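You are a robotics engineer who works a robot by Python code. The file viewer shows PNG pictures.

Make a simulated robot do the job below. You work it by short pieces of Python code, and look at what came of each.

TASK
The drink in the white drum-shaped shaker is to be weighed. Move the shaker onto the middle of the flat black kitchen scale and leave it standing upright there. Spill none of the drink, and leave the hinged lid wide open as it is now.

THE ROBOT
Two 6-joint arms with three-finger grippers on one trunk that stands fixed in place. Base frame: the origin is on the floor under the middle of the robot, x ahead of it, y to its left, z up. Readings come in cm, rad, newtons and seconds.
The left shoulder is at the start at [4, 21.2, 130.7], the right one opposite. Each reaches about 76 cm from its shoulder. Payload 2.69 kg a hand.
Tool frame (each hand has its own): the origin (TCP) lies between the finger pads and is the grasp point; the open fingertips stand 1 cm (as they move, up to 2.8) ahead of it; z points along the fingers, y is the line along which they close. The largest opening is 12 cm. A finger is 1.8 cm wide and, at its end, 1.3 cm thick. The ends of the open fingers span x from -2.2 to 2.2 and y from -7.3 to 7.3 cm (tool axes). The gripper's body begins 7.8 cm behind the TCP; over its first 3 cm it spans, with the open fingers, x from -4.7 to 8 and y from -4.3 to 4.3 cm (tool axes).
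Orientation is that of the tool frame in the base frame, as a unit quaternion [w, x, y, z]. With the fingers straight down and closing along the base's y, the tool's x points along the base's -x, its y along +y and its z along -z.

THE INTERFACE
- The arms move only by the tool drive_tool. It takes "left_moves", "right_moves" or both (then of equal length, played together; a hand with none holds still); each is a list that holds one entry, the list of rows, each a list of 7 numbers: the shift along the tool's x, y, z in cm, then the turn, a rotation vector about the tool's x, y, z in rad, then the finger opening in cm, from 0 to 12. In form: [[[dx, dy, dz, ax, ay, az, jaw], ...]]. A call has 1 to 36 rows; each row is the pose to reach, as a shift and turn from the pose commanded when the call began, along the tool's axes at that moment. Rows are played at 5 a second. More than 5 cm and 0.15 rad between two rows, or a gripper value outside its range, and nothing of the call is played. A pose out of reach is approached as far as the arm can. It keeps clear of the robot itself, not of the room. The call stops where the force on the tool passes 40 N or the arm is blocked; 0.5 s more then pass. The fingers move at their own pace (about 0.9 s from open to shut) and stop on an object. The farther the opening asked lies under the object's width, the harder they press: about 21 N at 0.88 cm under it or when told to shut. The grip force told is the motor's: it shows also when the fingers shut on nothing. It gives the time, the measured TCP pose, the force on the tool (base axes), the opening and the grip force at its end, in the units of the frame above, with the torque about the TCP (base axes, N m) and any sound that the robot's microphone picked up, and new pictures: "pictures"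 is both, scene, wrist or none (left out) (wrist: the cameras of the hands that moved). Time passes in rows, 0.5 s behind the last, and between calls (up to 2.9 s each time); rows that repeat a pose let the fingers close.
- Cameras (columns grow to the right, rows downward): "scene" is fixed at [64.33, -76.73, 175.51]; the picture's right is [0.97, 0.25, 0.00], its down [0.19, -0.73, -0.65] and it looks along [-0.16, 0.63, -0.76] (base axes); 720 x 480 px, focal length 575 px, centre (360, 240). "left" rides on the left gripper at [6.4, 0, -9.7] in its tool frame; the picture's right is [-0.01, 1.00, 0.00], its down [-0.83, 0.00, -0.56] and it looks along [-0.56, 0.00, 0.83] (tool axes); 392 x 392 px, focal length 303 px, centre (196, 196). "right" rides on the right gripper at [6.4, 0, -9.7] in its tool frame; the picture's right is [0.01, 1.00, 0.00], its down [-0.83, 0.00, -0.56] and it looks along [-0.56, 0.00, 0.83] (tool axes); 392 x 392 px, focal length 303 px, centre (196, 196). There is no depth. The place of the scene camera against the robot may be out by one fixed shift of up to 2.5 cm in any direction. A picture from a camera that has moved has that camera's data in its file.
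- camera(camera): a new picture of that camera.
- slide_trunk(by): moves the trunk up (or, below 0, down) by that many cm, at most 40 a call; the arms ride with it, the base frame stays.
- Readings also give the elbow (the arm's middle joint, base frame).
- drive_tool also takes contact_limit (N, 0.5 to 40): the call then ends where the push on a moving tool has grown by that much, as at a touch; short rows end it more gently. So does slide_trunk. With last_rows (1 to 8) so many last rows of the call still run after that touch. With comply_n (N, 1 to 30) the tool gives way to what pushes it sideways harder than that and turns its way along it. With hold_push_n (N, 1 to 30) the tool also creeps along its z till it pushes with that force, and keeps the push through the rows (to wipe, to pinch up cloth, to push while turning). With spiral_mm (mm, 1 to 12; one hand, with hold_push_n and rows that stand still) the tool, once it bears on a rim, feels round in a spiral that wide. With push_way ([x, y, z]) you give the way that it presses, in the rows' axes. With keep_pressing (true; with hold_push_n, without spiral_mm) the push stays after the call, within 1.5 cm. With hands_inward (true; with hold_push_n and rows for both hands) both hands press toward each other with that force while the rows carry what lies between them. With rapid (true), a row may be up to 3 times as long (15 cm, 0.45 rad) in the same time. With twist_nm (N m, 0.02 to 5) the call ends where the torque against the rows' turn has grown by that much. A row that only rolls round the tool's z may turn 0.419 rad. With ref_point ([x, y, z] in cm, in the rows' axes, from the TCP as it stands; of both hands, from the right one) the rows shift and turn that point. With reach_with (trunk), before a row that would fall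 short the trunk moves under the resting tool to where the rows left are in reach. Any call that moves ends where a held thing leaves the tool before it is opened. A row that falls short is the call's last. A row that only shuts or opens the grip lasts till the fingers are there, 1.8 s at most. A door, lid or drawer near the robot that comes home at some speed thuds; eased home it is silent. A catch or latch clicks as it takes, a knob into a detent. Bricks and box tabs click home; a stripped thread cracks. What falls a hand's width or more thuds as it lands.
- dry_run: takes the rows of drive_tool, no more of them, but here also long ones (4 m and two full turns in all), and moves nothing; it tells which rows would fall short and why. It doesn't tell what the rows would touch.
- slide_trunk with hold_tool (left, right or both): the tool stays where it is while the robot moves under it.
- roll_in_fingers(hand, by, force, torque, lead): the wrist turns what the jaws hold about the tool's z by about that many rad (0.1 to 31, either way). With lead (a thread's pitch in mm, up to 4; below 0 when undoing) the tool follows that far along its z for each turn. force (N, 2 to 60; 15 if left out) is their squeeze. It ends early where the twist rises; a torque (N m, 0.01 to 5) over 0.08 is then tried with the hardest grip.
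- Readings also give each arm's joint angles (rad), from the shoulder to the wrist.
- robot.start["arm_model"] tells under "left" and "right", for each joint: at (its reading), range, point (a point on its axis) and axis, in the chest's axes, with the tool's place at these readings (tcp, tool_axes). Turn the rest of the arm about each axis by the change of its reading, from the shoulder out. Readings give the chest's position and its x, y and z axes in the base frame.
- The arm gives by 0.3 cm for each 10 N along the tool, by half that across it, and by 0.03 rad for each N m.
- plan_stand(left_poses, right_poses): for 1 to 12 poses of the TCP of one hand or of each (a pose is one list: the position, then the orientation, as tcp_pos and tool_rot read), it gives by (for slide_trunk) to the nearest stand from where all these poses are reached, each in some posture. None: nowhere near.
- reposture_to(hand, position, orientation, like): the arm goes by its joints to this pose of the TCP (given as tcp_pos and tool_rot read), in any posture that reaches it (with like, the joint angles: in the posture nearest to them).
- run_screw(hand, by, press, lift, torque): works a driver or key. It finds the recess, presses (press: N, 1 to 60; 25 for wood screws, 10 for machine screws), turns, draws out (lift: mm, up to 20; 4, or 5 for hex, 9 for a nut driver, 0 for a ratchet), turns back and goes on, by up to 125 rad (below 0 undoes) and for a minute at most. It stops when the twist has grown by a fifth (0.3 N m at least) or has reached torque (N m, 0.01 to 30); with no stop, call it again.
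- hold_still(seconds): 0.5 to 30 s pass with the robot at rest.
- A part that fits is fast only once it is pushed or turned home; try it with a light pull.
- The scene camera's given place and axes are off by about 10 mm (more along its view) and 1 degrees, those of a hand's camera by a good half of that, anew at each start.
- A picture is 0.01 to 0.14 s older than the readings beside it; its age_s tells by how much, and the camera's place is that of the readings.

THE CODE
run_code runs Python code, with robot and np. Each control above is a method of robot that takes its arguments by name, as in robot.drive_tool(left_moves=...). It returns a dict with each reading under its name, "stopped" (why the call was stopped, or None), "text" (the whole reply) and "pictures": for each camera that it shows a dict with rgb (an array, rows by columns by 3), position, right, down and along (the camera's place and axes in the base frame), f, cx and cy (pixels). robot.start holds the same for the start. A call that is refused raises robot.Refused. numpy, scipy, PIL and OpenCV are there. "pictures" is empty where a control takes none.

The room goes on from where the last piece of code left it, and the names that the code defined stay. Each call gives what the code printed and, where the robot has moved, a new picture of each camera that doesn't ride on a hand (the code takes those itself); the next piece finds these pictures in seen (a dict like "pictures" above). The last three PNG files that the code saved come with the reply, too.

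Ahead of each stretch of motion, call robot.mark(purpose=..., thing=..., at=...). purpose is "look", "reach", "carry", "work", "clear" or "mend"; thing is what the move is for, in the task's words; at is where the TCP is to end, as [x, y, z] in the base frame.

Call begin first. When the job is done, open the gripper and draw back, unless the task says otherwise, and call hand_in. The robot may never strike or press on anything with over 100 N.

Request:
begin()

```text
The code runs in /workdir/runs/start0.
time_s: 0.0
left_tcp_pos: [55.18, 21.22, 104.94]
left_tool_rot: [0.0, 0.0, 1.0, 0.001]
left_force: [0.0, 0.5, 1.6]
left_moment: [-0.02, -0.02, -0.01]
left_finger_gap: 12.0
left_finger_force: 0.1
left_joint angles: [1.145, 0.0, 0.0, 0.787, 0.0, -1.932, 0.0]
left_elbow: [31.91, 21.14, 121.28]
right_tcp_pos: [29.59, -33.17, 126.49]
right_tool_rot: [0.0, 0.0, 1.0, -0.002]
right_force: [0.5, -0.3, 0.3]
right_moment: [-0.02, 0.03, -0.01]
right_finger_gap: 11.99
right_finger_force: 0.0
right_joint angles: [-0.002, 2.553, 0.0, 2.016, -0.641, 1.203, -2.882]
right_elbow: [6.97, -37.37, 155.11]
trunk travel left (down, up): [-43.3, 6.5]
chest position: [-0.05, 0.0, 130.59]
chest axes: [[1.0, 0.0, -0.0002], [0.0, 1.0, 0.0001], [0.0002, -0.0001, 1.0]]
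at 0 s; pictures: scene
```

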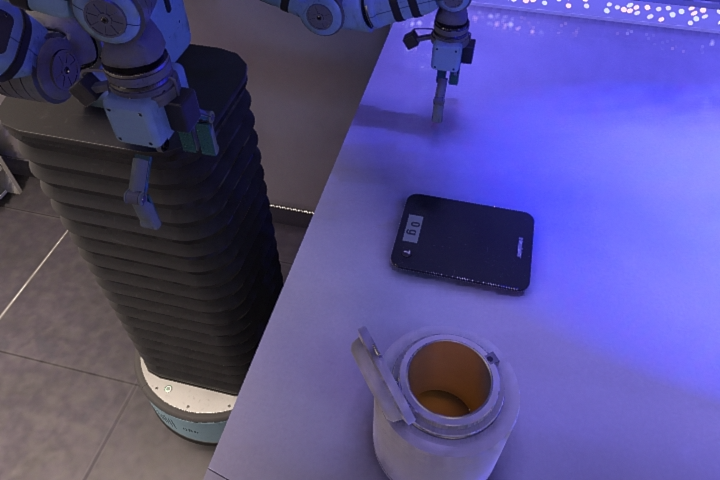

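```python
from PIL import Image
print({k:v for k,v in robot.start.items() if k not in('pictures','text')})
P={}
for c in ['scene','left','right']:
    r=robot.camera(camera=c)
    p=r['pictures'][c]; P[c]=p
    print(c,{k:v for k,v in p.items() if k!='rgb'})
    im=Image.fromarray(p['rgb']); im.resize((im.width*2,im.height*2),Image.LANCZOS).save(c+'.png')
```

```text
{'stopped': None, 'time_s': 0.0, 'left_tcp_pos': [55.18, 21.22, 104.94], 'left_tool_rot': [0.0, 0.0, 1.0, 0.001], 'left_force': [0.0, 0.5, 1.6], 'left_moment': [-0.02, -0.02, -0.01], 'left_finger_gap': 12.0, 'left_finger_force': 0.1, 'left_joint angles': [1.145, 0.0, 0.0, 0.787, 0.0, -1.932, 0.0], 'left_elbow': [31.91, 21.14, 121.28], 'right_tcp_pos': [29.59, -33.17, 126.49], 'right_tool_rot': [0.0, 0.0, 1.0, -0.002], 'right_force': [0.5, -0.3, 0.3], 'right_moment': [-0.02, 0.03, -0.01], 'right_finger_gap': 11.99, 'right_finger_force': 0.0, 'right_joint angles': [-0.002, 2.553, 0.0, 2.016, -0.641, 1.203, -2.882], 'right_elbow': [6.97, -37.37, 155.11], 'trunk travel left (down, up)': [-43.3, 6.5], 'chest position': [-0.05, 0.0, 130.59], 'chest axes': [[1.0, 0.0, -0.0002], [0.0, 1.0, 0.0001], [0.0002, -0.0001, 1.0]], 'arm_model': {'left': {'at': [1.14511, -0.00017, 0.0, 0.78714, -0.00052, -1.93208, -0.00052], 'range': [[-1.15192, 2.96706], [-0.40143, 2.56563], [0.0, 0.0], [0.03491, 2.51327], [-2.86234, 2.86234], [-2.00713, 2.00713], [-3.00197, 3.00197]], 'point': [[3.98, 14.75, 0.01], [3.98, 21.22, 0.01], [11.98, 21.21, -3.62], [31.82, 21.21, -9.57], [39.95, 21.21, -9.46], [55.14, 21.21, -3.71], [55.14, 21.21, -9.21]], 'axis': [[0.0, -1.0, 0.0001], [0.4128, 0.0001, 0.9108], [0.0, 0.0, 0.0], [-0.0001, -1.0, 0.0001], [-0.9354, 0.0001, -0.3537], [0.0, -1.0, -0.0003], [-0.0003, -0.0003, 1.0]], 'slides': [False, False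, False, False, False, False, False], 'tcp': [55.15, 21.22, -25.75], 'tool_axes': [[-1.0, 0.0006, -0.0003], [0.0006, 1.0, 0.0003], [0.0003, 0.0003, -1.0]]}, 'right': {'at': [-0.00244, 2.55272, 0.0, 2.01655, -0.63984, 1.20201, -2.88171], 'range': [[-1.15192, 2.96706], [-0.40143, 2.56563], [0.0, 0.0], [0.03491, 2.51327], [-2.86234, 2.86234], [-2.00713, 2.00713], [-3.00197, 3.00197]], 'point': [[3.98, -14.73, 0.01], [3.98, -21.2, 0.01], [3.99, -26.08, 7.33], [6.8, -37.48, 24.38], [14.89, -37.03, 23.7], [29.54, -33.14, 17.85], [29.54, -33.15, 12.35]], 'axis': [[0.0, -1.0, 0.0001], [-1.0, 0.0, 0.0023], [0.0, 0.0, 0.0], [0.0013, 0.8316, 0.5554], [0.9015, 0.2395, -0.3606], [-0.2575, 0.9663, -0.0019], [0.0004, -0.0019, -1.0]], 'slides': [False, False, False, False, False, False, False], 'tcp': [29.54, -33.19, -4.19], 'tool_axes': [[-1.0, -0.0004, -0.0004], [-0.0004, 1.0, -0.0019], [0.0004, -0.0019, -1.0]]}}}
scene {'position': array([ 64.33, -76.73, 175.51]), 'right': array([0.9686, 0.2487, 0.    ]), 'down': array([ 0.1882, -0.7328, -0.654 ]), 'along': array([-0.1626,  0.6334, -0.7565]), 'f': 575.0, 'cx': 360.0, 'cy': 240.0, 'age_s': 0.092}
left {'position': array([ 48.87,  21.08, 114.48]), 'right': array([ 4.8e-03,  1.0e+00, -9.0e-04]), 'down': array([ 0.8312, -0.0035,  0.5559]), 'along': array([ 0.5559, -0.0033, -0.8312]), 'f': 302.7, 'cx': 196.0, 'cy': 196.0, 'age_s': 0.087}
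right {'position': array([ 23.24, -33.36, 136.12]), 'right': array([-0.0044,  1.    , -0.0012]), 'down': array([0.8317, 0.0043, 0.5552]), 'along': array([ 0.5552,  0.0013, -0.8317]), 'f': 302.7, 'cx': 196.0, 'cy': 196.0, 'age_s': 0.098}
at 0 s; pictures: scene.png, left.png, right.png
```

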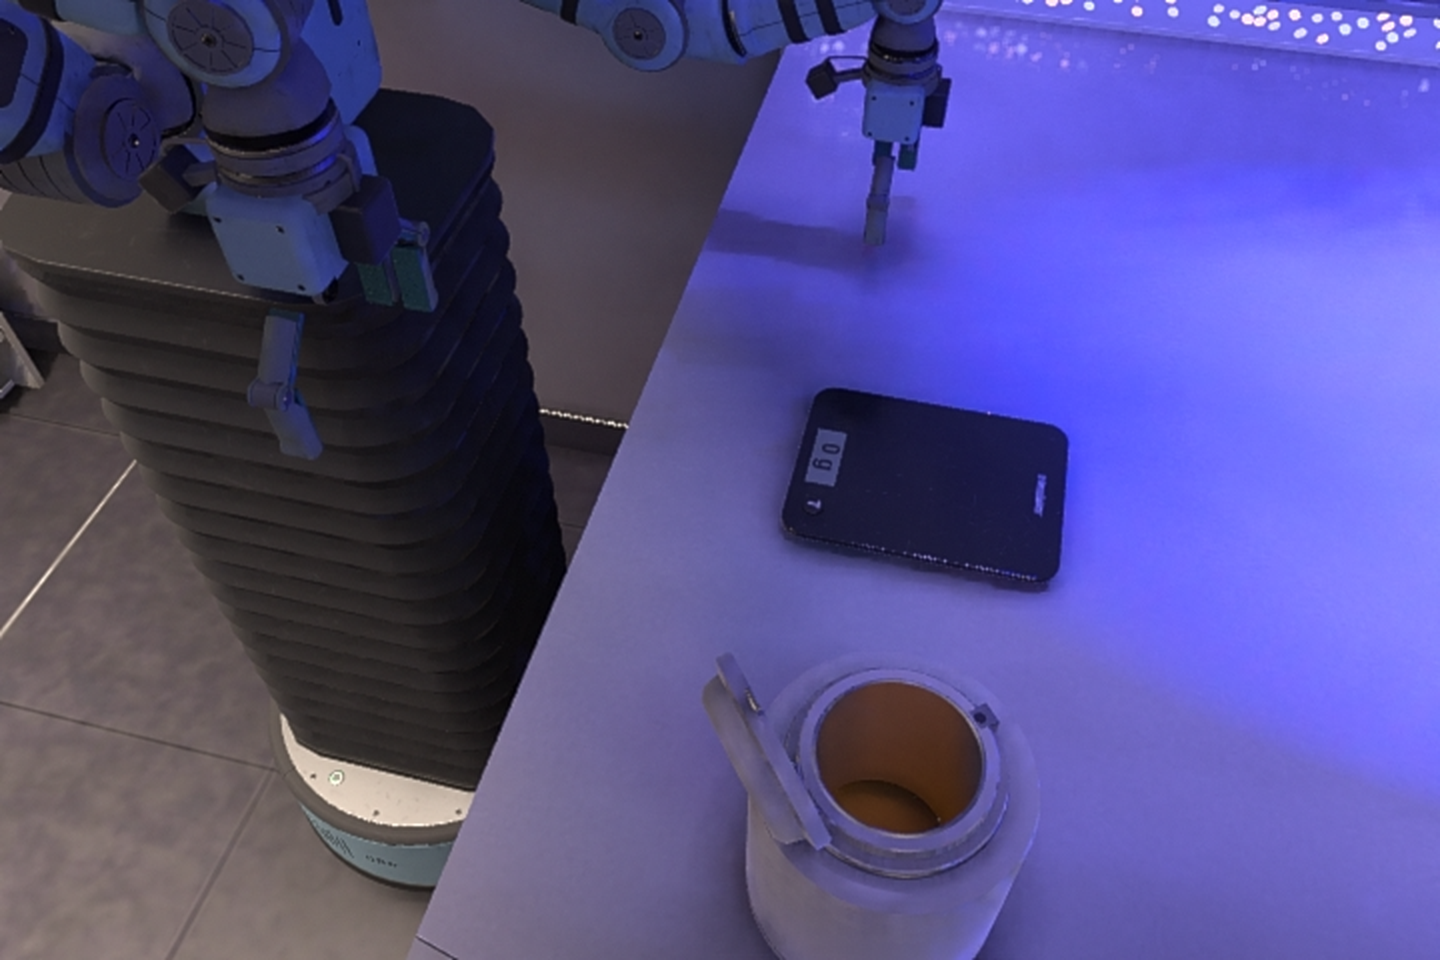

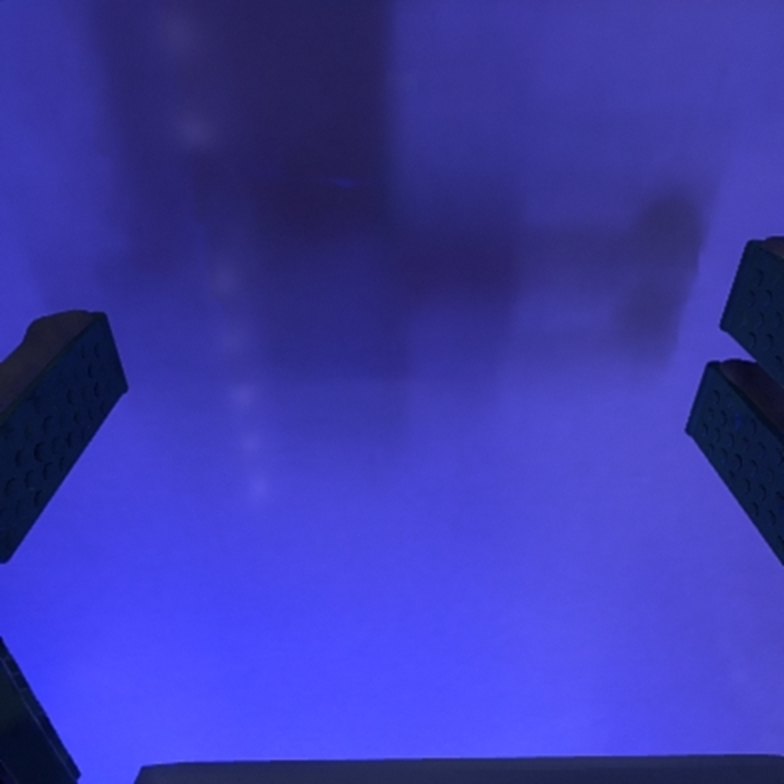

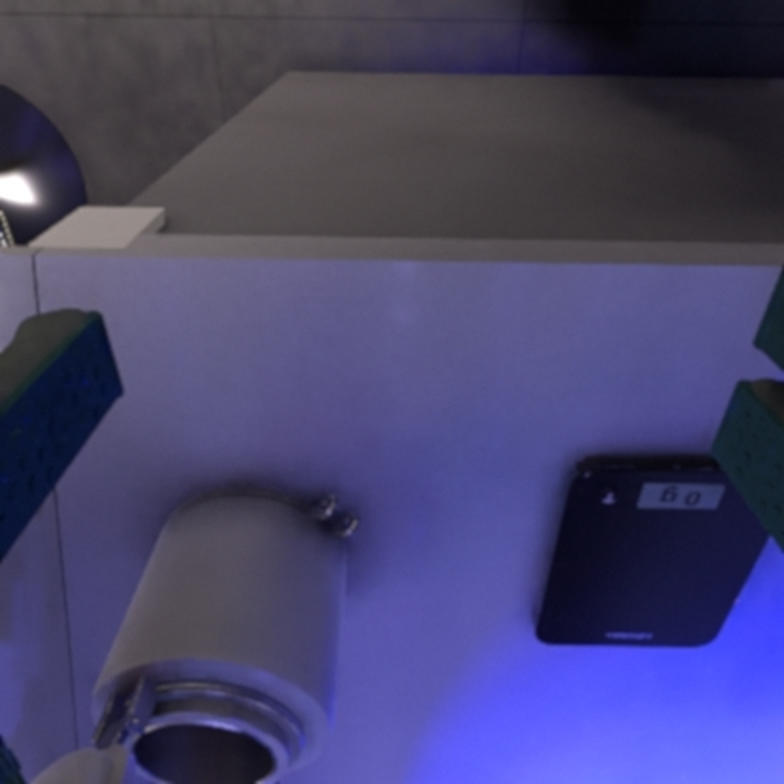

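```python
def crop(p,box,s,name,gamma=0.7):
    a=p['rgb'].astype(float)/255
    im=Image.fromarray((255*a**gamma).astype('uint8')).crop(box)
    im=im.resize((im.width*s,im.height*s),Image.BICUBIC); im.save(name); return im
crop(P['scene'],(335,305,545,480),5,'a.png')
crop(P['right'],(0,220,200,392),5,'b.png')
crop(P['scene'],(375,180,555,310),6,'c.png')
```

```text
at 0 s; pictures: a.png, b.png, c.png
```

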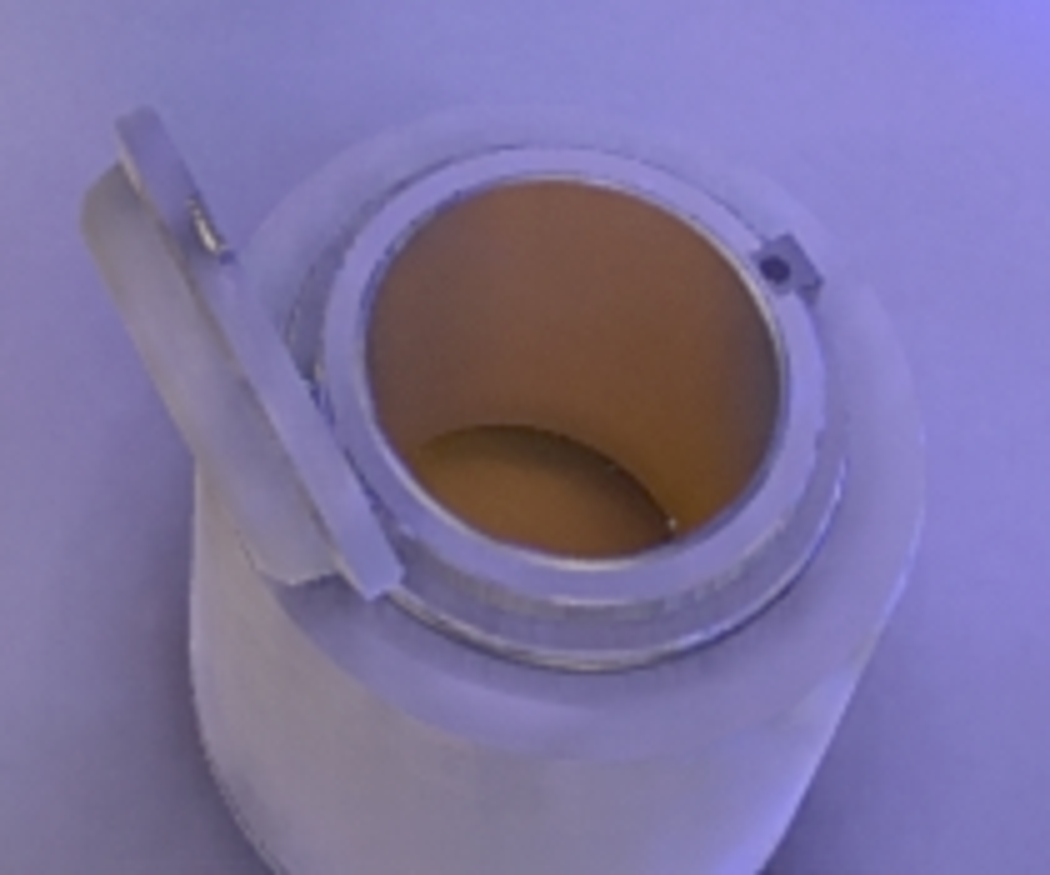

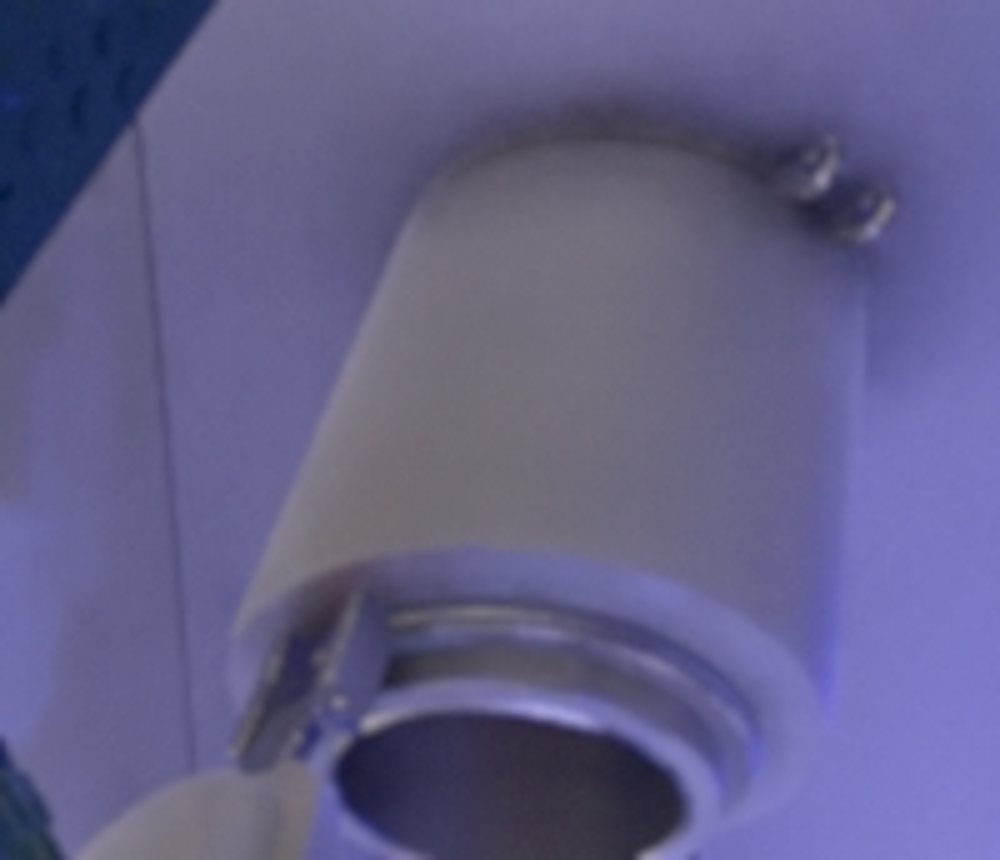

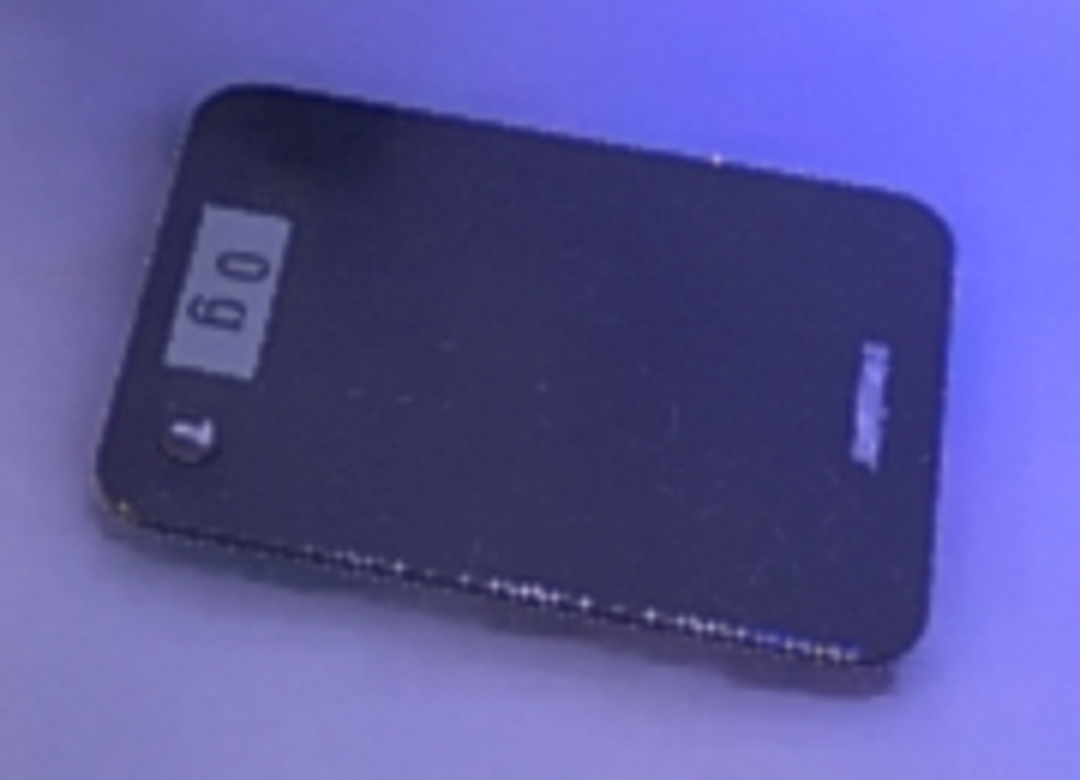

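```python
def ray(p,u,v):
    d=p['along']+p['right']*(u-p['cx'])/p['f']+p['down']*(v-p['cy'])/p['f']
    return np.array(p['position'],float),d/np.linalg.norm(d)
def tri(*rs):
    A=np.zeros((3,3));b=np.zeros(3)
    for o,d in rs:
        M=np.eye(3)-np.outer(d,d);A+=M;b+=M@o
    x=np.linalg.solve(A,b)
    return x,[round(float(np.linalg.norm(np.cross(x-o,d))),2) for o,d in rs]
def onz(p,u,v,z):
    o,d=ray(p,u,v);return o+d*(z-o[2])/d[2]
def proj(p,X):
    X=np.atleast_2d(X)-p['position'];z=X@p['along']
    return np.stack([p['cx']+p['f']*(X@p['right'])/z,p['cy']+p['f']*(X@p['down'])/z],-1)
np.set_printoptions(precision=2,suppress=True)
S,Rr=P['scene'],P['right']
sc=lambda x,y:(375+x/6,180+y/6)
for n,a,b in [('T',sc(190,436),(609,497)),('logo',sc(868,405),(630,635)),('d1',sc(165,367),(643,483)),('d2',sc(205,205),(725,485)),('d3',sc(293,217),(718,510)),('d4',sc(253,378),(638,508))]:
    print(n,tri(ray(S,*a),ray(Rr,b[0]/2,b[1]/2)))
crop(Rr,(250,215,392,335),7,'c.png')
sa=lambda x,y:(335+x/5,305+y/5)
rb=lambda x,y:(x/5,220+y/5)
print('mouth',tri(ray(S,*sa(572,368)),ray(Rr,*rb(512,795))))
```

```text
T (array([ 56.57, -15.89, 101.32]), [0.4, 0.4])
logo (array([ 74.79, -10.01, 101.1 ]), [0.5, 0.5])
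d1 (array([ 55.36, -13.37, 101.04]), [0.43, 0.43])
d2 (array([ 55.3 ,  -7.1 , 101.28]), [0.42, 0.42])
d3 (array([ 57.91,  -6.91, 101.31]), [0.38, 0.38])
d4 (array([ 57.88, -13.26, 101.19]), [0.4, 0.4])
mouth (array([ 66.24, -45.24, 116.36]), [0.56, 0.56])
at 0 s; pictures: c.png
```

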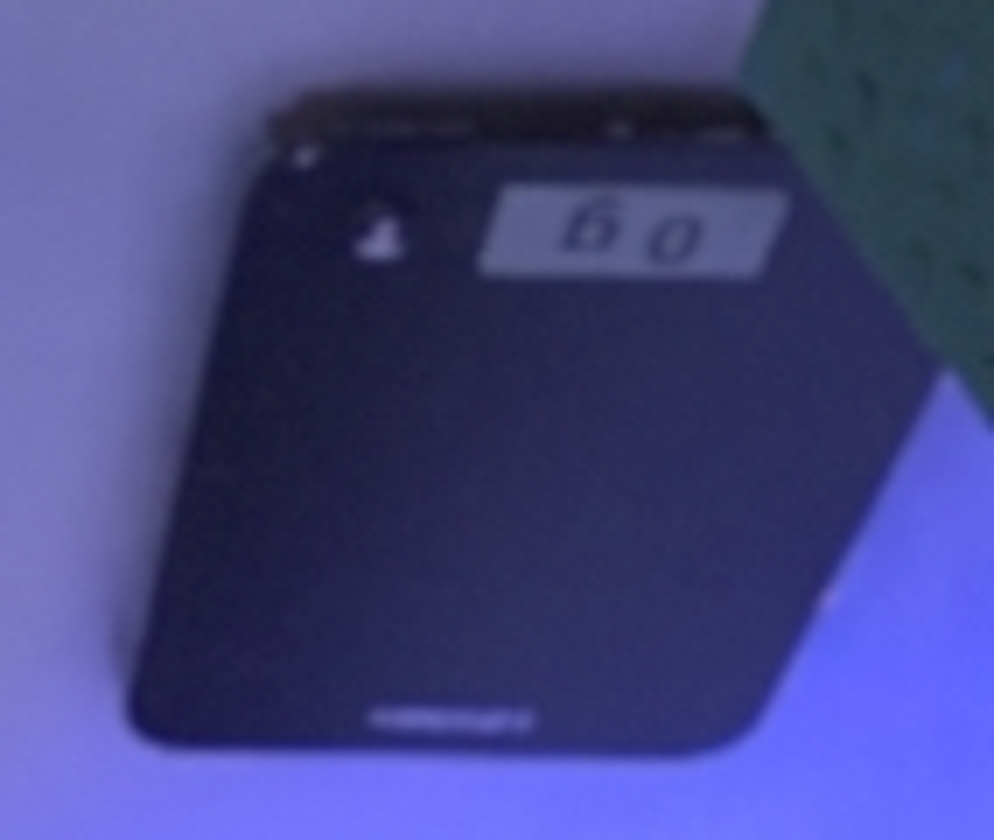

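```python
from PIL import ImageDraw
from scipy.spatial.transform import Rotation as Ro
def Rq(q): return Ro.from_quat([q[1],q[2],q[3],q[0]]).as_matrix()
def over(p,box,s,name,curves,gamma=0.7):
    im=crop(p,box,s,name,gamma);d=ImageDraw.Draw(im)
    for X,col in curves:
        uv=(proj(p,X)-np.array(box[:2]))*s
        for u,v in uv: d.ellipse([u-1.5,v-1.5,u+1.5,v+1.5],fill=col)
    im.save(name);return im
tips=np.array([[x,y,1] for x in(-.9,.9) for y in(-6,-7.3)]+[[x,y,1] for x in(-2.2,-.4,.4,2.2) for y in(6,7.3)])
st=robot.start
over(S,(100,90,240,245),6,'a.png',[(np.array(st['right_tcp_pos'])+tips@Rq(st['right_tool_rot']).T,'red')],0.5)
over(S,(395,20,495,135),8,'b.png',[(np.array(st['left_tcp_pos'])+tips@Rq(st['left_tool_rot']).T,'red')],0.5)
over(Rr,(0,0,392,392),3,'c.png',[(np.array(st['right_tcp_pos'])+tips@Rq(st['right_tool_rot']).T,'red')],0.5)
```

```text
at 0 s; pictures: a.png, b.png, c.png
```

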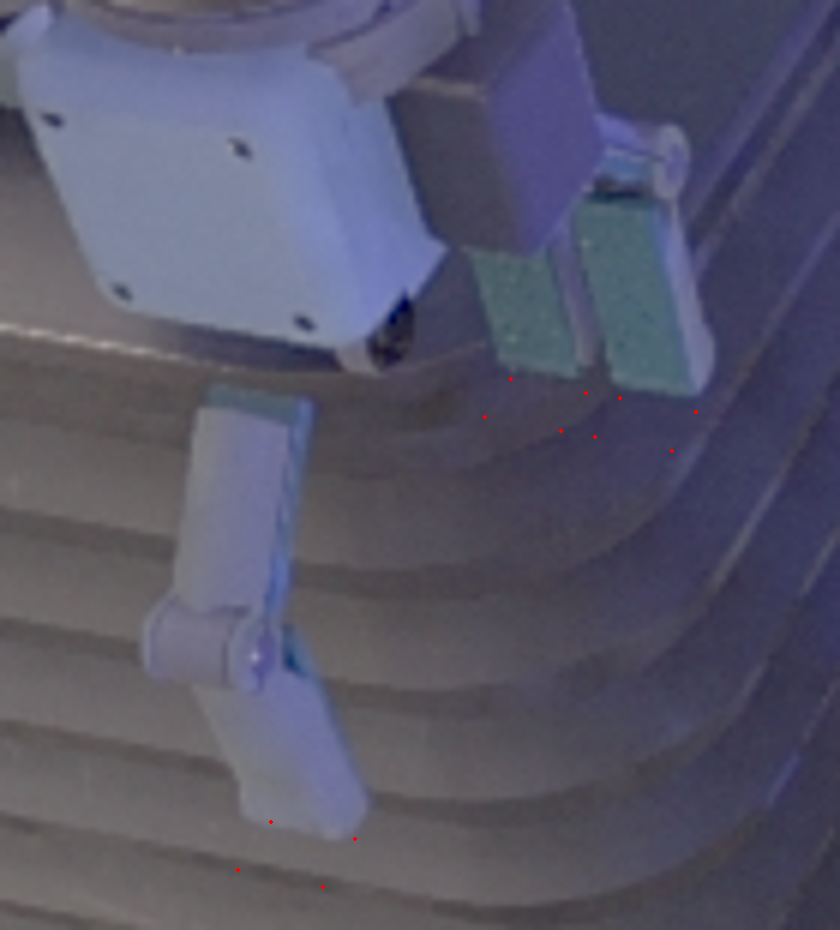

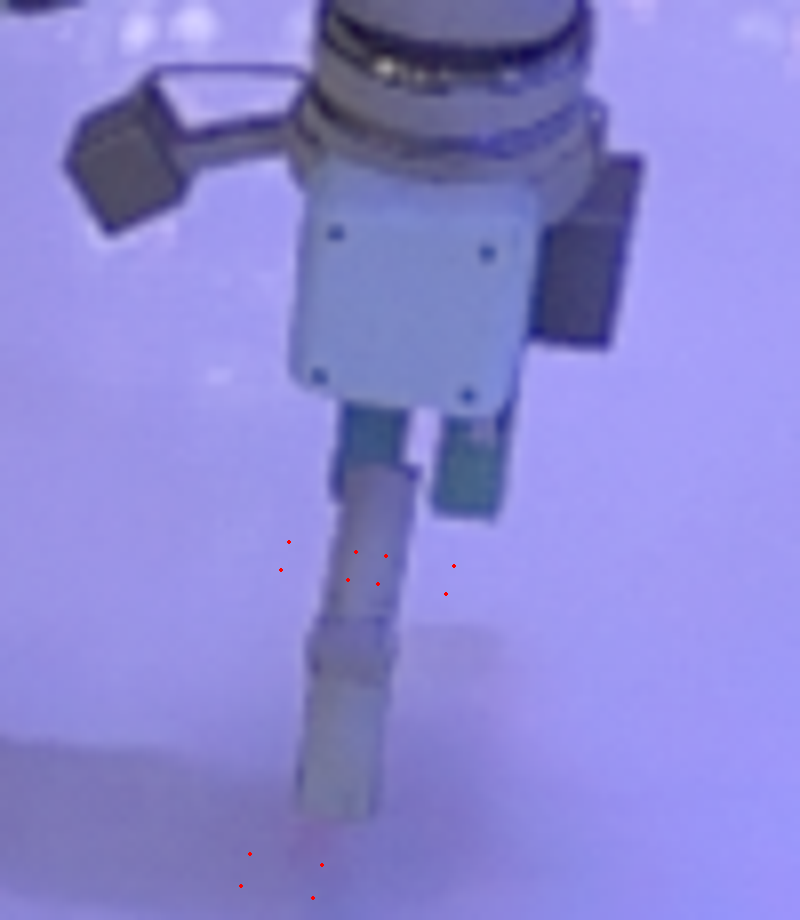

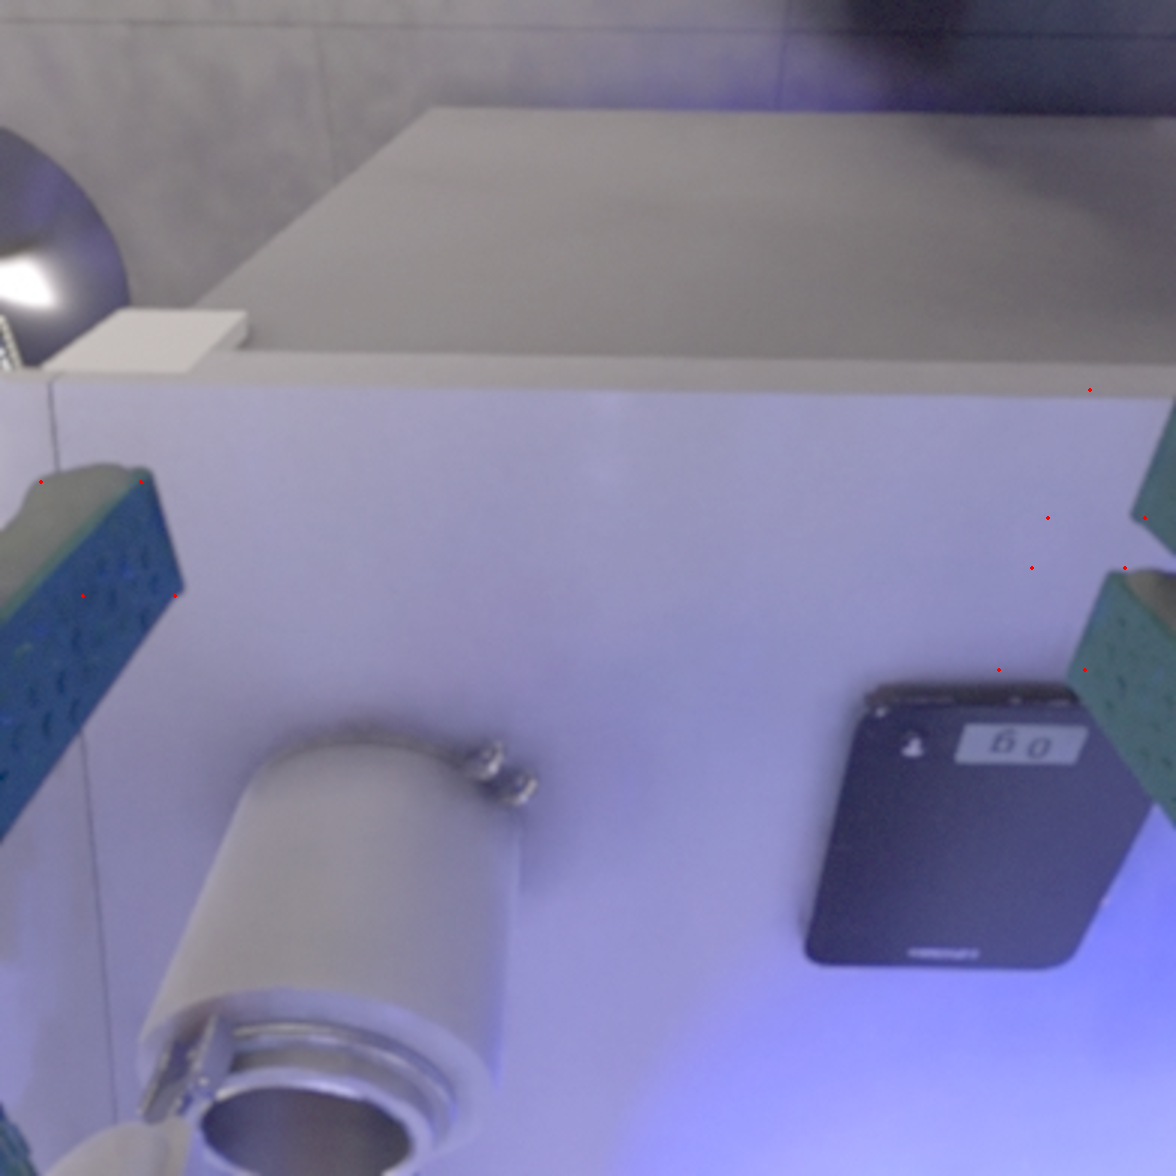

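```python
from scipy.optimize import least_squares
def adj(p,x):
    q=dict(p);R=Ro.from_rotvec(x[3:6]).as_matrix()
    q['position']=np.array(p['position'])+x[:3]
    for k in('right','down','along'):q[k]=R@p[k]
    return q
def adjh(p,x,Rt):  # correction given in tool axes
    return adj(p,np.r_[Rt@x[:3],Rt@x[3:6]])
RR0=Rq(st['right_tool_rot']);PR0=np.array(st['right_tcp_pos']);RL0=Rq(st['left_tool_rot']);PL0=np.array(st['left_tcp_pos'])
fa=lambda x,y:(100+x/6,90+y/6);fb=lambda x,y:(395+x/8,20+y/8)
known_s=[(PR0+RR0@[2.2,6,1],fa(502,368)),(PR0+RR0@[.4,6,1],fa(578,378)),(PR0+RR0@[-.4,6,1],fa(612,388)),(PR0+RR0@[-2.2,6,1],fa(692,397)),
 (PR0+RR0@[0,-7.3,1],fa(295,833)),(PL0+RL0@[-.4,6,1],fb(432,513)),(PL0+RL0@[-2.2,6,1],fb(497,520)),(PL0+RL0@[0,-7.3,1],fb(335,820))]
known_r=[(PR0+RR0@[.9,-6,1],(150/3,472/3)),(PR0+RR0@[-.9,-6,1],(185/3,590/3)),(PR0+RR0@[.4,6,1],(1132/3,517/3)),(PR0+RR0@[-.4,6,1],(1112/3,574/3)),(PR0+RR0@[-2.2,6,1],(1068/3,675/3))]
rc=lambda x,y:(250+x/7,215+y/7)
pairs=[(sc(195,434),rc(382,243)),(sc(868,405),rc(452,719)),(sc(165,367),rc(503,184)),(sc(205,205),rc(790,190)),(sc(293,217),rc(757,277)),(sc(253,378),rc(477,274))]
edge_s=[(782/2,50/2),(629/2,425/2),(566/2,575/2),(415/2,940/2)]
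edge_r=[(50/3,383/3),(600/3,391/3),(1170/3,399/3)]
def res(x):
    s=adj(S,x[:6]);r=adjh(Rr,x[6:12],RR0);zs,zt,ex=x[12:15];o=[]
    for X,uv in known_s:o+=list((proj(s,X)[0]-uv)/0.8)
    for X,uv in known_r:o+=list((proj(r,X)[0]-uv)/2)
    for a,b in pairs:o+=list((onz(s,*a,zs)-onz(r,*b,zs))[:2]/0.12)
    for a in edge_s:X=onz(s,*a,zt);o.append((X[0]-ex-x[15]*X[1])/0.15)
    for a in edge_r:X=onz(r,*a,zt);o.append((X[0]-ex-x[15]*X[1])/0.15)
    o+=list((onz(s,417/2,937/2,zt)-onz(r,50/3,383/3,zt))[:2]/0.2)
    o.append(tri(ray(s,*sa(572,368)),ray(r,*rb(512,795)))[1][0]*0)
    o+=list(x[:3]/1.5)+list(x[3:6]/0.015)+list(x[6:9]/0.6)+list(x[9:12]/0.009)
    return np.array(o)
x0=np.r_[np.zeros(12),101,99,42,0]
f=least_squares(res,x0);print(f.x,f.x[3:6]*57.3,f.x[9:12]*57.3,f.x[15]*57.3,f.cost);print(f.fun)
print(np.sqrt(np.diag(np.linalg.inv(f.jac.T@f.jac))))
XS=f.x[:6];XR=f.x[6:12];S2=adj(S,XS);R2=adjh(Rr,XR,RR0);ZS,ZT=f.x[12:14]
print('mouth',tri(ray(S2,*sa(572,368)),ray(R2,*rb(512,795))))
for a,b in pairs: print(onz(S2,*a,ZS))
```

```text
[ -0.93   0.77  -1.73  -0.01   0.    -0.    -0.44  -0.57   0.79   0.01
  -0.01  -0.01 101.54  99.54  37.8   -0.01] [-0.49  0.21 -0.04] [ 0.29 -0.37 -0.51] -0.33429388967605467 12.883905801875583
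[-0.36 -0.66  0.07  0.09  0.26 -0.73  0.06  0.25 -0.12  0.85 -0.26 -0.41
  0.4   0.02 -0.73  0.37  0.33 -0.54  0.34  0.37 -0.1   0.1  -0.37 -0.39
 -0.21  0.71 -2.51  0.1   0.87 -0.49  1.73 -0.54  0.32  0.1  -0.19  0.48
 -0.37  0.42 -0.62  0.46 -0.19 -0.38 -0.55  0.26  1.02  0.36 -0.52  0.
 -0.62  0.51 -1.15 -0.57  0.24 -0.05 -0.74 -0.95  1.31  0.57 -0.71 -0.99]
[0.5  0.25 0.52 0.   0.01 0.   0.06 0.07 0.07 0.   0.   0.   0.28 0.29
 0.12 0.  ]
mouth (array([ 65.28, -45.53, 116.34]), [0.06, 0.06])
[ 55.87 -17.12 101.54]
[ 73.38 -11.68 101.54]
[ 54.61 -15.   101.54]
[ 54.49  -8.76 101.54]
[ 57.01  -8.61 101.54]
[ 57.02 -14.8  101.54]
at 0 s; pictures: none, as the robot has not moved
```

```python
def fitc(obs,z0,fixz=False,c=None):
    def r(x):
        z=z0 if fixz else x[2]
        cc=x[:2] if c is None else c
        return [np.linalg.norm(onz(p,*uv,z)[:2]-cc)-x[3] for p,uv in obs]
    f=least_squares(r,[65,-45,z0,5]);return f.x,np.round(f.fun,2)
inner=[(S2,sa(*q)) for q in[(368,350),(400,252),(470,195),(545,180),(650,202),(735,275),(779,380),(750,480),(680,537),(590,558),(490,535),(410,460)]]+[(R2,rb(*q)) for q in[(335,775),(380,731),(480,712),(600,733),(670,775),(686,810),(650,852),(400,842)]]
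print('inner',fitc(inner,116))
outer=[(S2,sa(*q)) for q in[(325,340),(350,255),(430,178),(540,147),(650,163),(826,400),(790,510),(700,580),(590,603),(480,580)]]+[(R2,rb(*q)) for q in[(400,690),(480,680),(600,700),(690,755),(722,805)]]
print('outer',fitc(outer,116))
sh=[(S2,sa(*q)) for q in[(250,235),(330,160),(430,115),(530,103),(680,130),(800,205),(890,320),(922,450),(590,765),(440,730),(330,655),(780,715)]]+[(R2,rb(*q)) for q in[(235,640),(300,585),(400,555),(500,548),(620,565),(740,620),(805,690),(822,750),(790,810)]]
print('shoulder',fitc(sh,113))
ring=[(S2,sa(*q)) for q in[(395,600),(480,648),(590,668),(700,648),(790,580),(840,490),(288,340)]]+[(R2,rb(*q)) for q in[(400,612),(480,604),(600,622),(700,675),(760,745)]]
print('ring',fitc(ring,114))
bot=[(R2,rb(*q)) for q in[(440,180),(500,145),(600,125),(700,140),(770,170)]]+[(S2,sa(*q)) for q in[(195,700),(215,780),(275,865)]]
print('bottom',fitc(bot,ZT,True))
print('lid top',[onz(S2,*sa(135,112),z) for z in(120,124,126,128)])
for q in [(815,170),(865,215)]:print([onz(R2,*rb(*q),z) for z in(100,101,102,103,104)])
print('latch',[onz(S2,*sa(*q),116.3) for q in [(775,268),(790,235),(822,282)]])
sco=[(205,100),(600,130),(955,240),(935,520),(600,605),(300,555),(125,340)]
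print([onz(S2,*sc(*q),ZS) for q in sco])
print([onz(R2,*rc(*q),ZS) for q in [(190,430),(400,752),(860,530),(500,150)]])
```

```text
inner (array([ 65.23, -45.4 , 116.45,   4.4 ]), array([-0.02,  0.04,  0.14,  0.13,  0.13,  0.02,  0.11,  0.06,  0.01,
        0.03,  0.03, -0.14,  0.17,  0.01, -0.03, -0.1 , -0.09, -0.08,
       -0.24, -0.19]))
outer (array([ 65.24, -45.41, 116.33,   5.4 ]), array([-0.08, -0.03,  0.  ,  0.08,  0.17,  0.11,  0.04, -0.07, -0.07,
       -0.04,  0.07,  0.19,  0.07, -0.28, -0.16]))
shoulder (array([ 65.21, -45.5 , 114.51,   7.92]), array([ 0.08,  0.  , -0.03, -0.05,  0.04,  0.04,  0.08,  0.03, -0.01,
       -0.07, -0.18,  0.  ,  0.02,  0.  ,  0.05,  0.16,  0.18, -0.08,
       -0.3 , -0.13,  0.17]))
ring (array([ 65.19, -45.53, 114.86,   6.09]), array([-0.1 , -0.09, -0.08, -0.01,  0.01,  0.15,  0.04,  0.16,  0.15,
        0.02, -0.31,  0.06]))
bottom (array([ 65.09, -45.79, 226.71,   7.55]), array([-0.01, -0.16, -0.1 , -0.06,  0.05,  0.18,  0.15, -0.06]))
lid top [array([ 55.06, -43.71, 120.  ]), array([ 55.68, -46.11, 124.  ]), array([ 55.99, -47.31, 126.  ]), array([ 56.3 , -48.51, 128.  ])]
[array([ 59.04, -39.04, 100.  ]), array([ 58.04, -38.9 , 101.  ]), array([ 57.04, -38.75, 102.  ]), array([ 56.04, -38.61, 103.  ]), array([ 55.04, -38.46, 104.  ])]
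[array([ 61.08, -37.48, 100.  ]), array([ 60.03, -37.38, 101.  ]), array([ 58.97, -37.28, 102.  ]), array([ 57.91, -37.18, 103.  ]), array([ 56.85, -37.08, 104.  ])]
latch [array([ 69.32, -41.92, 116.3 ]), array([ 69.56, -41.  , 116.3 ]), array([ 70.37, -42.01, 116.3 ])]
[array([ 53.67,  -4.63, 101.54]), array([ 65.06,  -3.04, 101.54]), array([ 75.32,  -4.95, 101.54]), array([ 75.38, -15.25, 101.54]), array([ 67.16, -20.18, 101.54]), array([ 59.34, -20.47, 101.54]), array([ 53.34, -14.31, 101.54])]
[array([ 62.24, -20.34, 101.54]), array([ 74.76, -12.67, 101.54]), array([ 65.47,  -3.52, 101.54]), array([ 53.44, -15.23, 101.54])]
at 0 s; pictures: none, as the robot has not moved
```

```python
C=np.array([65.22,-45.47])
o,d1=ray(S2,*sa(118,128));_,d2=ray(S2,*sa(368,598))
n=np.cross(d1,d2);n/=np.linalg.norm(n);print('lid plane n',n,np.degrees(np.arctan2(n[1],n[0])),np.degrees(np.arcsin(n[2])))
for z in(116,122,128):print(z,(np.r_[C,z]-o)@n)
for z in(102,104,106,108,110):print(z,[round(np.linalg.norm(onz(S2,*sa(*q),z)[:2]-C),2) for q in[(420,447),(510,425),(600,455),(672,525)]])
def pol(X):d=X[:2]-C;return round(np.hypot(*d),2),round(np.degrees(np.arctan2(d[1],d[0]))%360),round(X[2],1)
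for q in[(358,592),(390,630),(290,640),(240,755),(335,710),(310,765)]:print(q,[pol(onz(R2,*rb(*q),z)) for z in(114.5,116,117.5)])
def circ(c,r,u=(1,0,0),v=(0,1,0),n=90):
    a=np.linspace(0,2*np.pi,n,endpoint=False);return np.array(c)+r*(np.outer(np.cos(a),u)+np.outer(np.sin(a),v))
def lidpts(phi,open_,rc_,zc,R1,R2_,t1,t2):
    e=np.array([np.cos(phi),np.sin(phi),0]);h=np.array([-e[1],e[0],0]);up=np.array([0,0,1.])*np.cos(open_)+e*np.sin(open_);nn=e*np.cos(open_)-np.array([0,0,1.])*np.sin(open_)
    c=np.r_[C,zc]+rc_*e
    return [circ(c,R1,h,up),circ(c+t1*nn,R1,h,up),circ(c+t2*nn,R2_,h,up)]
L=lidpts(np.radians(220),np.radians(15),7.3,123,5.6,5.0,0.8,2.3)
cv=[(circ(np.r_[C,116.4],4.4),'red'),(circ(np.r_[C,116.4],5.4),'red'),(circ(np.r_[C,114.5],7.9),'yellow'),(circ(np.r_[C,ZT],7.9),'yellow')]+[(l,c) for l,c in zip(L,['lime','cyan','white'])]
over(S2,(335,305,545,480),5,'a.png',cv);over(R2,(0,220,200,392),5,'b.png',cv)
```

```text
lid plane n [-0.75 -0.61 -0.24] -140.93657959564703 -13.938503410451922
116 -6.102993580556812
122 -7.548275504250084
128 -8.993557427943355
102 [np.float64(5.29), np.float64(5.61), np.float64(5.55), np.float64(5.36)]
104 [np.float64(4.51), np.float64(4.63), np.float64(4.57), np.float64(4.6)]
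106 [np.float64(3.81), np.float64(3.65), np.float64(3.61), np.float64(3.94)]
108 [np.float64(3.26), np.float64(2.69), np.float64(2.68), np.float64(3.43)]
110 [np.float64(2.93), np.float64(1.79), np.float64(1.82), np.float64(3.14)]
(358, 592) [(np.float64(6.98), 209, np.float64(114.5)), (np.float64(8.96), 195, np.float64(116.0)), (np.float64(11.28), 186, np.float64(117.5))]
(390, 630) [(np.float64(5.31), 213, np.float64(114.5)), (np.float64(7.35), 195, np.float64(116.0)), (np.float64(9.81), 185, np.float64(117.5))]
(290, 640) [(np.float64(6.8), 235, np.float64(114.5)), (np.float64(7.91), 213, np.float64(116.0)), (np.float64(9.82), 198, np.float64(117.5))]
(240, 755) [(np.float64(8.58), 283, np.float64(114.5)), (np.float64(7.02), 260, np.float64(116.0)), (np.float64(6.98), 232, np.float64(117.5))]
(335, 710) [(np.float64(5.22), 264, np.float64(114.5)), (np.float64(5.28), 229, np.float64(116.0)), (np.float64(7.0), 203, np.float64(117.5))]
(310, 765) [(np.float64(6.99), 290, np.float64(114.5)), (np.float64(5.3), 262, np.float64(116.0)), (np.float64(5.54), 225, np.float64(117.5))]
at 0 s; pictures: a.png, b.png
```

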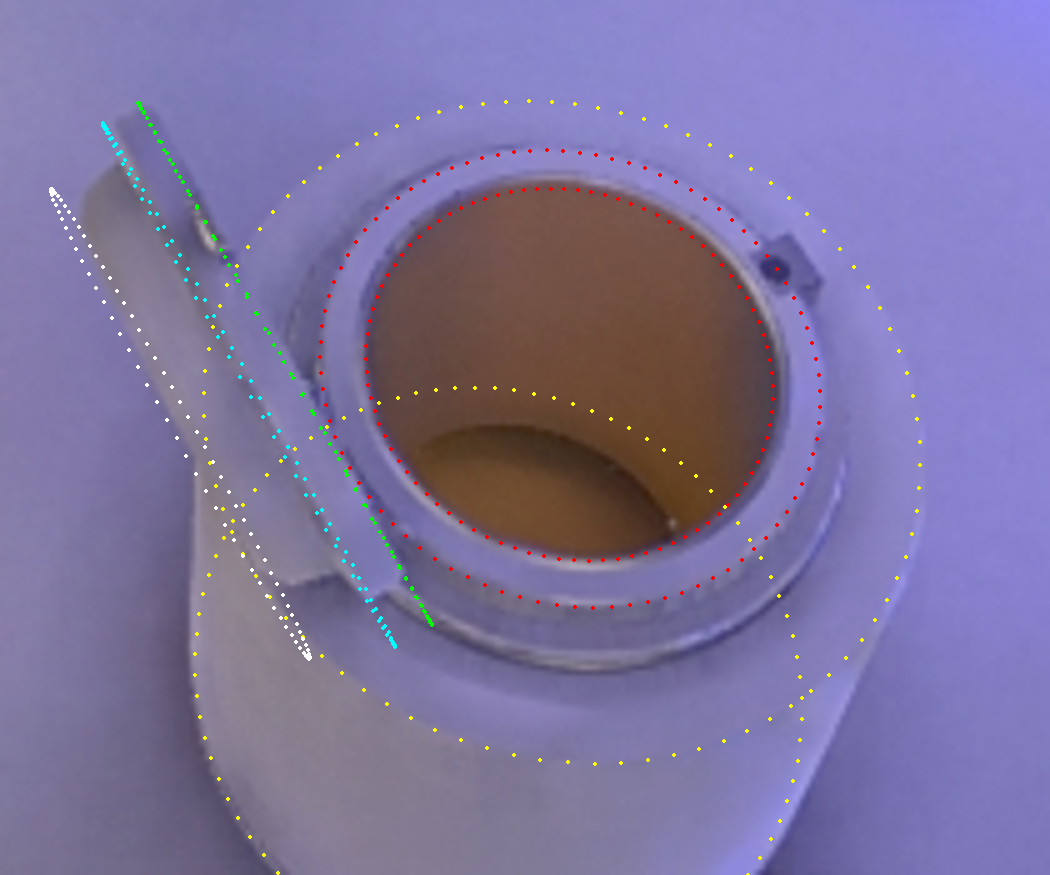

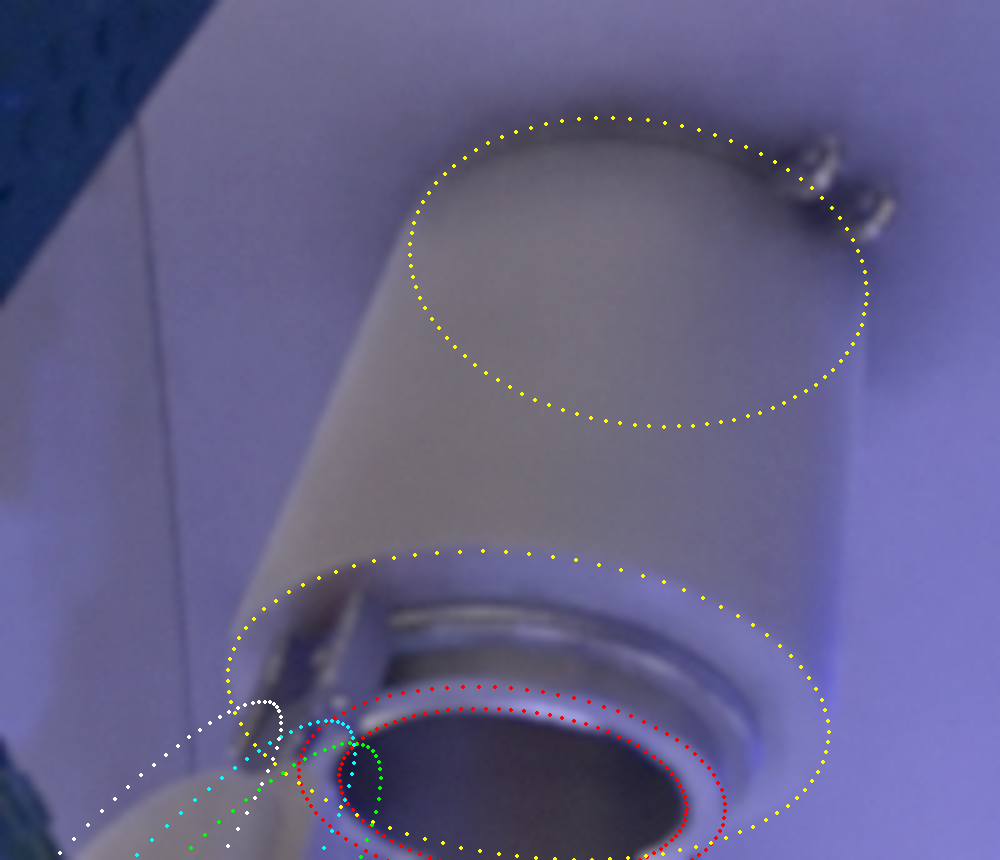

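```python
AM=st['arm_model']['right']
def fk(q,cz):
    R=np.eye(3);t=np.zeros(3)
    for i in range(7):
        a=np.array(AM['axis'][i]);
        if np.linalg.norm(a)<.5:continue
        p=np.array(AM['point'][i]);Ri=Ro.from_rotvec(a/np.linalg.norm(a)*(q[i]-AM['at'][i])).as_matrix()
        t=t+R@(p-Ri@p);R=R@Ri
    return R@AM['tcp']+t+[-.05,0,cz],R@np.array(AM['tool_axes']).T
idx=[0,1,3,4,5,6];lo=np.array(AM['range'])[idx,0];hi=np.array(AM['range'])[idx,1]
def ik(p,R,cz,q0):
    def r(x):
        q=np.zeros(7);q[idx]=x;pp,RR=fk(q,cz);return np.r_[pp-p,20*Ro.from_matrix(RR@R.T).as_rotvec()]
    f=least_squares(r,np.clip(np.array(q0)[idx],lo+1e-3,hi-1e-3),bounds=(lo,hi));q=np.zeros(7);q[idx]=f.x;return q,np.linalg.norm(f.fun)
def gR(th,t):
    th,t=np.radians([th,t]);e=np.array([np.cos(th),np.sin(th),0]);z=-e*np.sin(t)-np.array([0,0,np.cos(t)]);x=np.array([e[1],-e[0],0]);return np.c_[x,np.cross(z,x),z],e
def grasp(th,t,d=3.6,Cc=None,ztop=116.4):
    R,e=gR(th,t);Cc=C if Cc is None else Cc
    gap=4.1*np.cos(np.radians(t))+d*np.sin(np.radians(t))
    B=np.r_[Cc,ztop-d]+7.9*e
    return B-2.75*R[:,2]+gap/2*R[:,1],R,gap
def quat(R):q=Ro.from_matrix(R).as_quat();return [float(q[3]),float(q[0]),float(q[1]),float(q[2])]
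rng=np.random.default_rng(0)
for th,t in[(140,18),(140,20),(140,22),(135,20),(135,22)]:
  p,R,g=grasp(th,t)
  for cz in(130.6,136.5):
    sols=[]
    for k in range(15):
        q0=np.zeros(7);q0[idx]=rng.uniform(lo,hi);q,e=ik(p,R,cz,q0)
        if e<.05 and not any(np.abs(q-s).max()<.05 for s in sols):sols.append(q)
    print(th,t,p,round(g,2),cz,round(np.linalg.norm(p-22.04*R[:,2]-[3.93,-21.2,cz]),2),sols)
```

```text
140 18 [ 60.34 -41.38 116.19] 5.01 130.6 53.98 []
140 18 [ 60.34 -41.38 116.19] 5.01 136.5 53.58 []
140 20 [ 60.28 -41.32 116.25] 5.08 130.6 53.21 [array([ 1.5 ,  0.3 ,  0.  ,  0.42, -0.11, -1.6 ,  1.95])]
140 20 [ 60.28 -41.32 116.25] 5.08 136.5 52.83 [array([ 1.33,  0.3 ,  0.  ,  0.53, -0.07, -1.55,  1.98])]
140 22 [ 60.21 -41.26 116.31] 5.15 130.6 52.45 [array([ 1.41,  0.3 ,  0.  ,  0.61, -0.1 , -1.67,  1.96])]
140 22 [ 60.21 -41.26 116.31] 5.15 136.5 52.09 [array([ 1.26,  0.3 ,  0.  ,  0.67, -0.06, -1.59,  1.98])]
135 20 [ 60.66 -40.91 116.25] 5.08 130.6 53.75 []
135 20 [ 60.66 -40.91 116.25] 5.08 136.5 53.37 [array([ 1.55,  0.27,  0.  ,  0.07, -0.17, -1.32,  2.1 ]), array([ 1.42,  0.28,  0.  ,  0.35, -0.13, -1.47,  2.08])]
135 22 [ 60.59 -40.84 116.31] 5.15 130.6 53.02 [array([ 1.47,  0.27,  0.  ,  0.48, -0.16, -1.61,  2.06])]
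135 22 [ 60.59 -40.84 116.31] 5.15 136.5 52.67 [array([ 1.31,  0.27,  0.  ,  0.56, -0.12, -1.55,  2.08])]
at 0 s; pictures: none, as the robot has not moved
```

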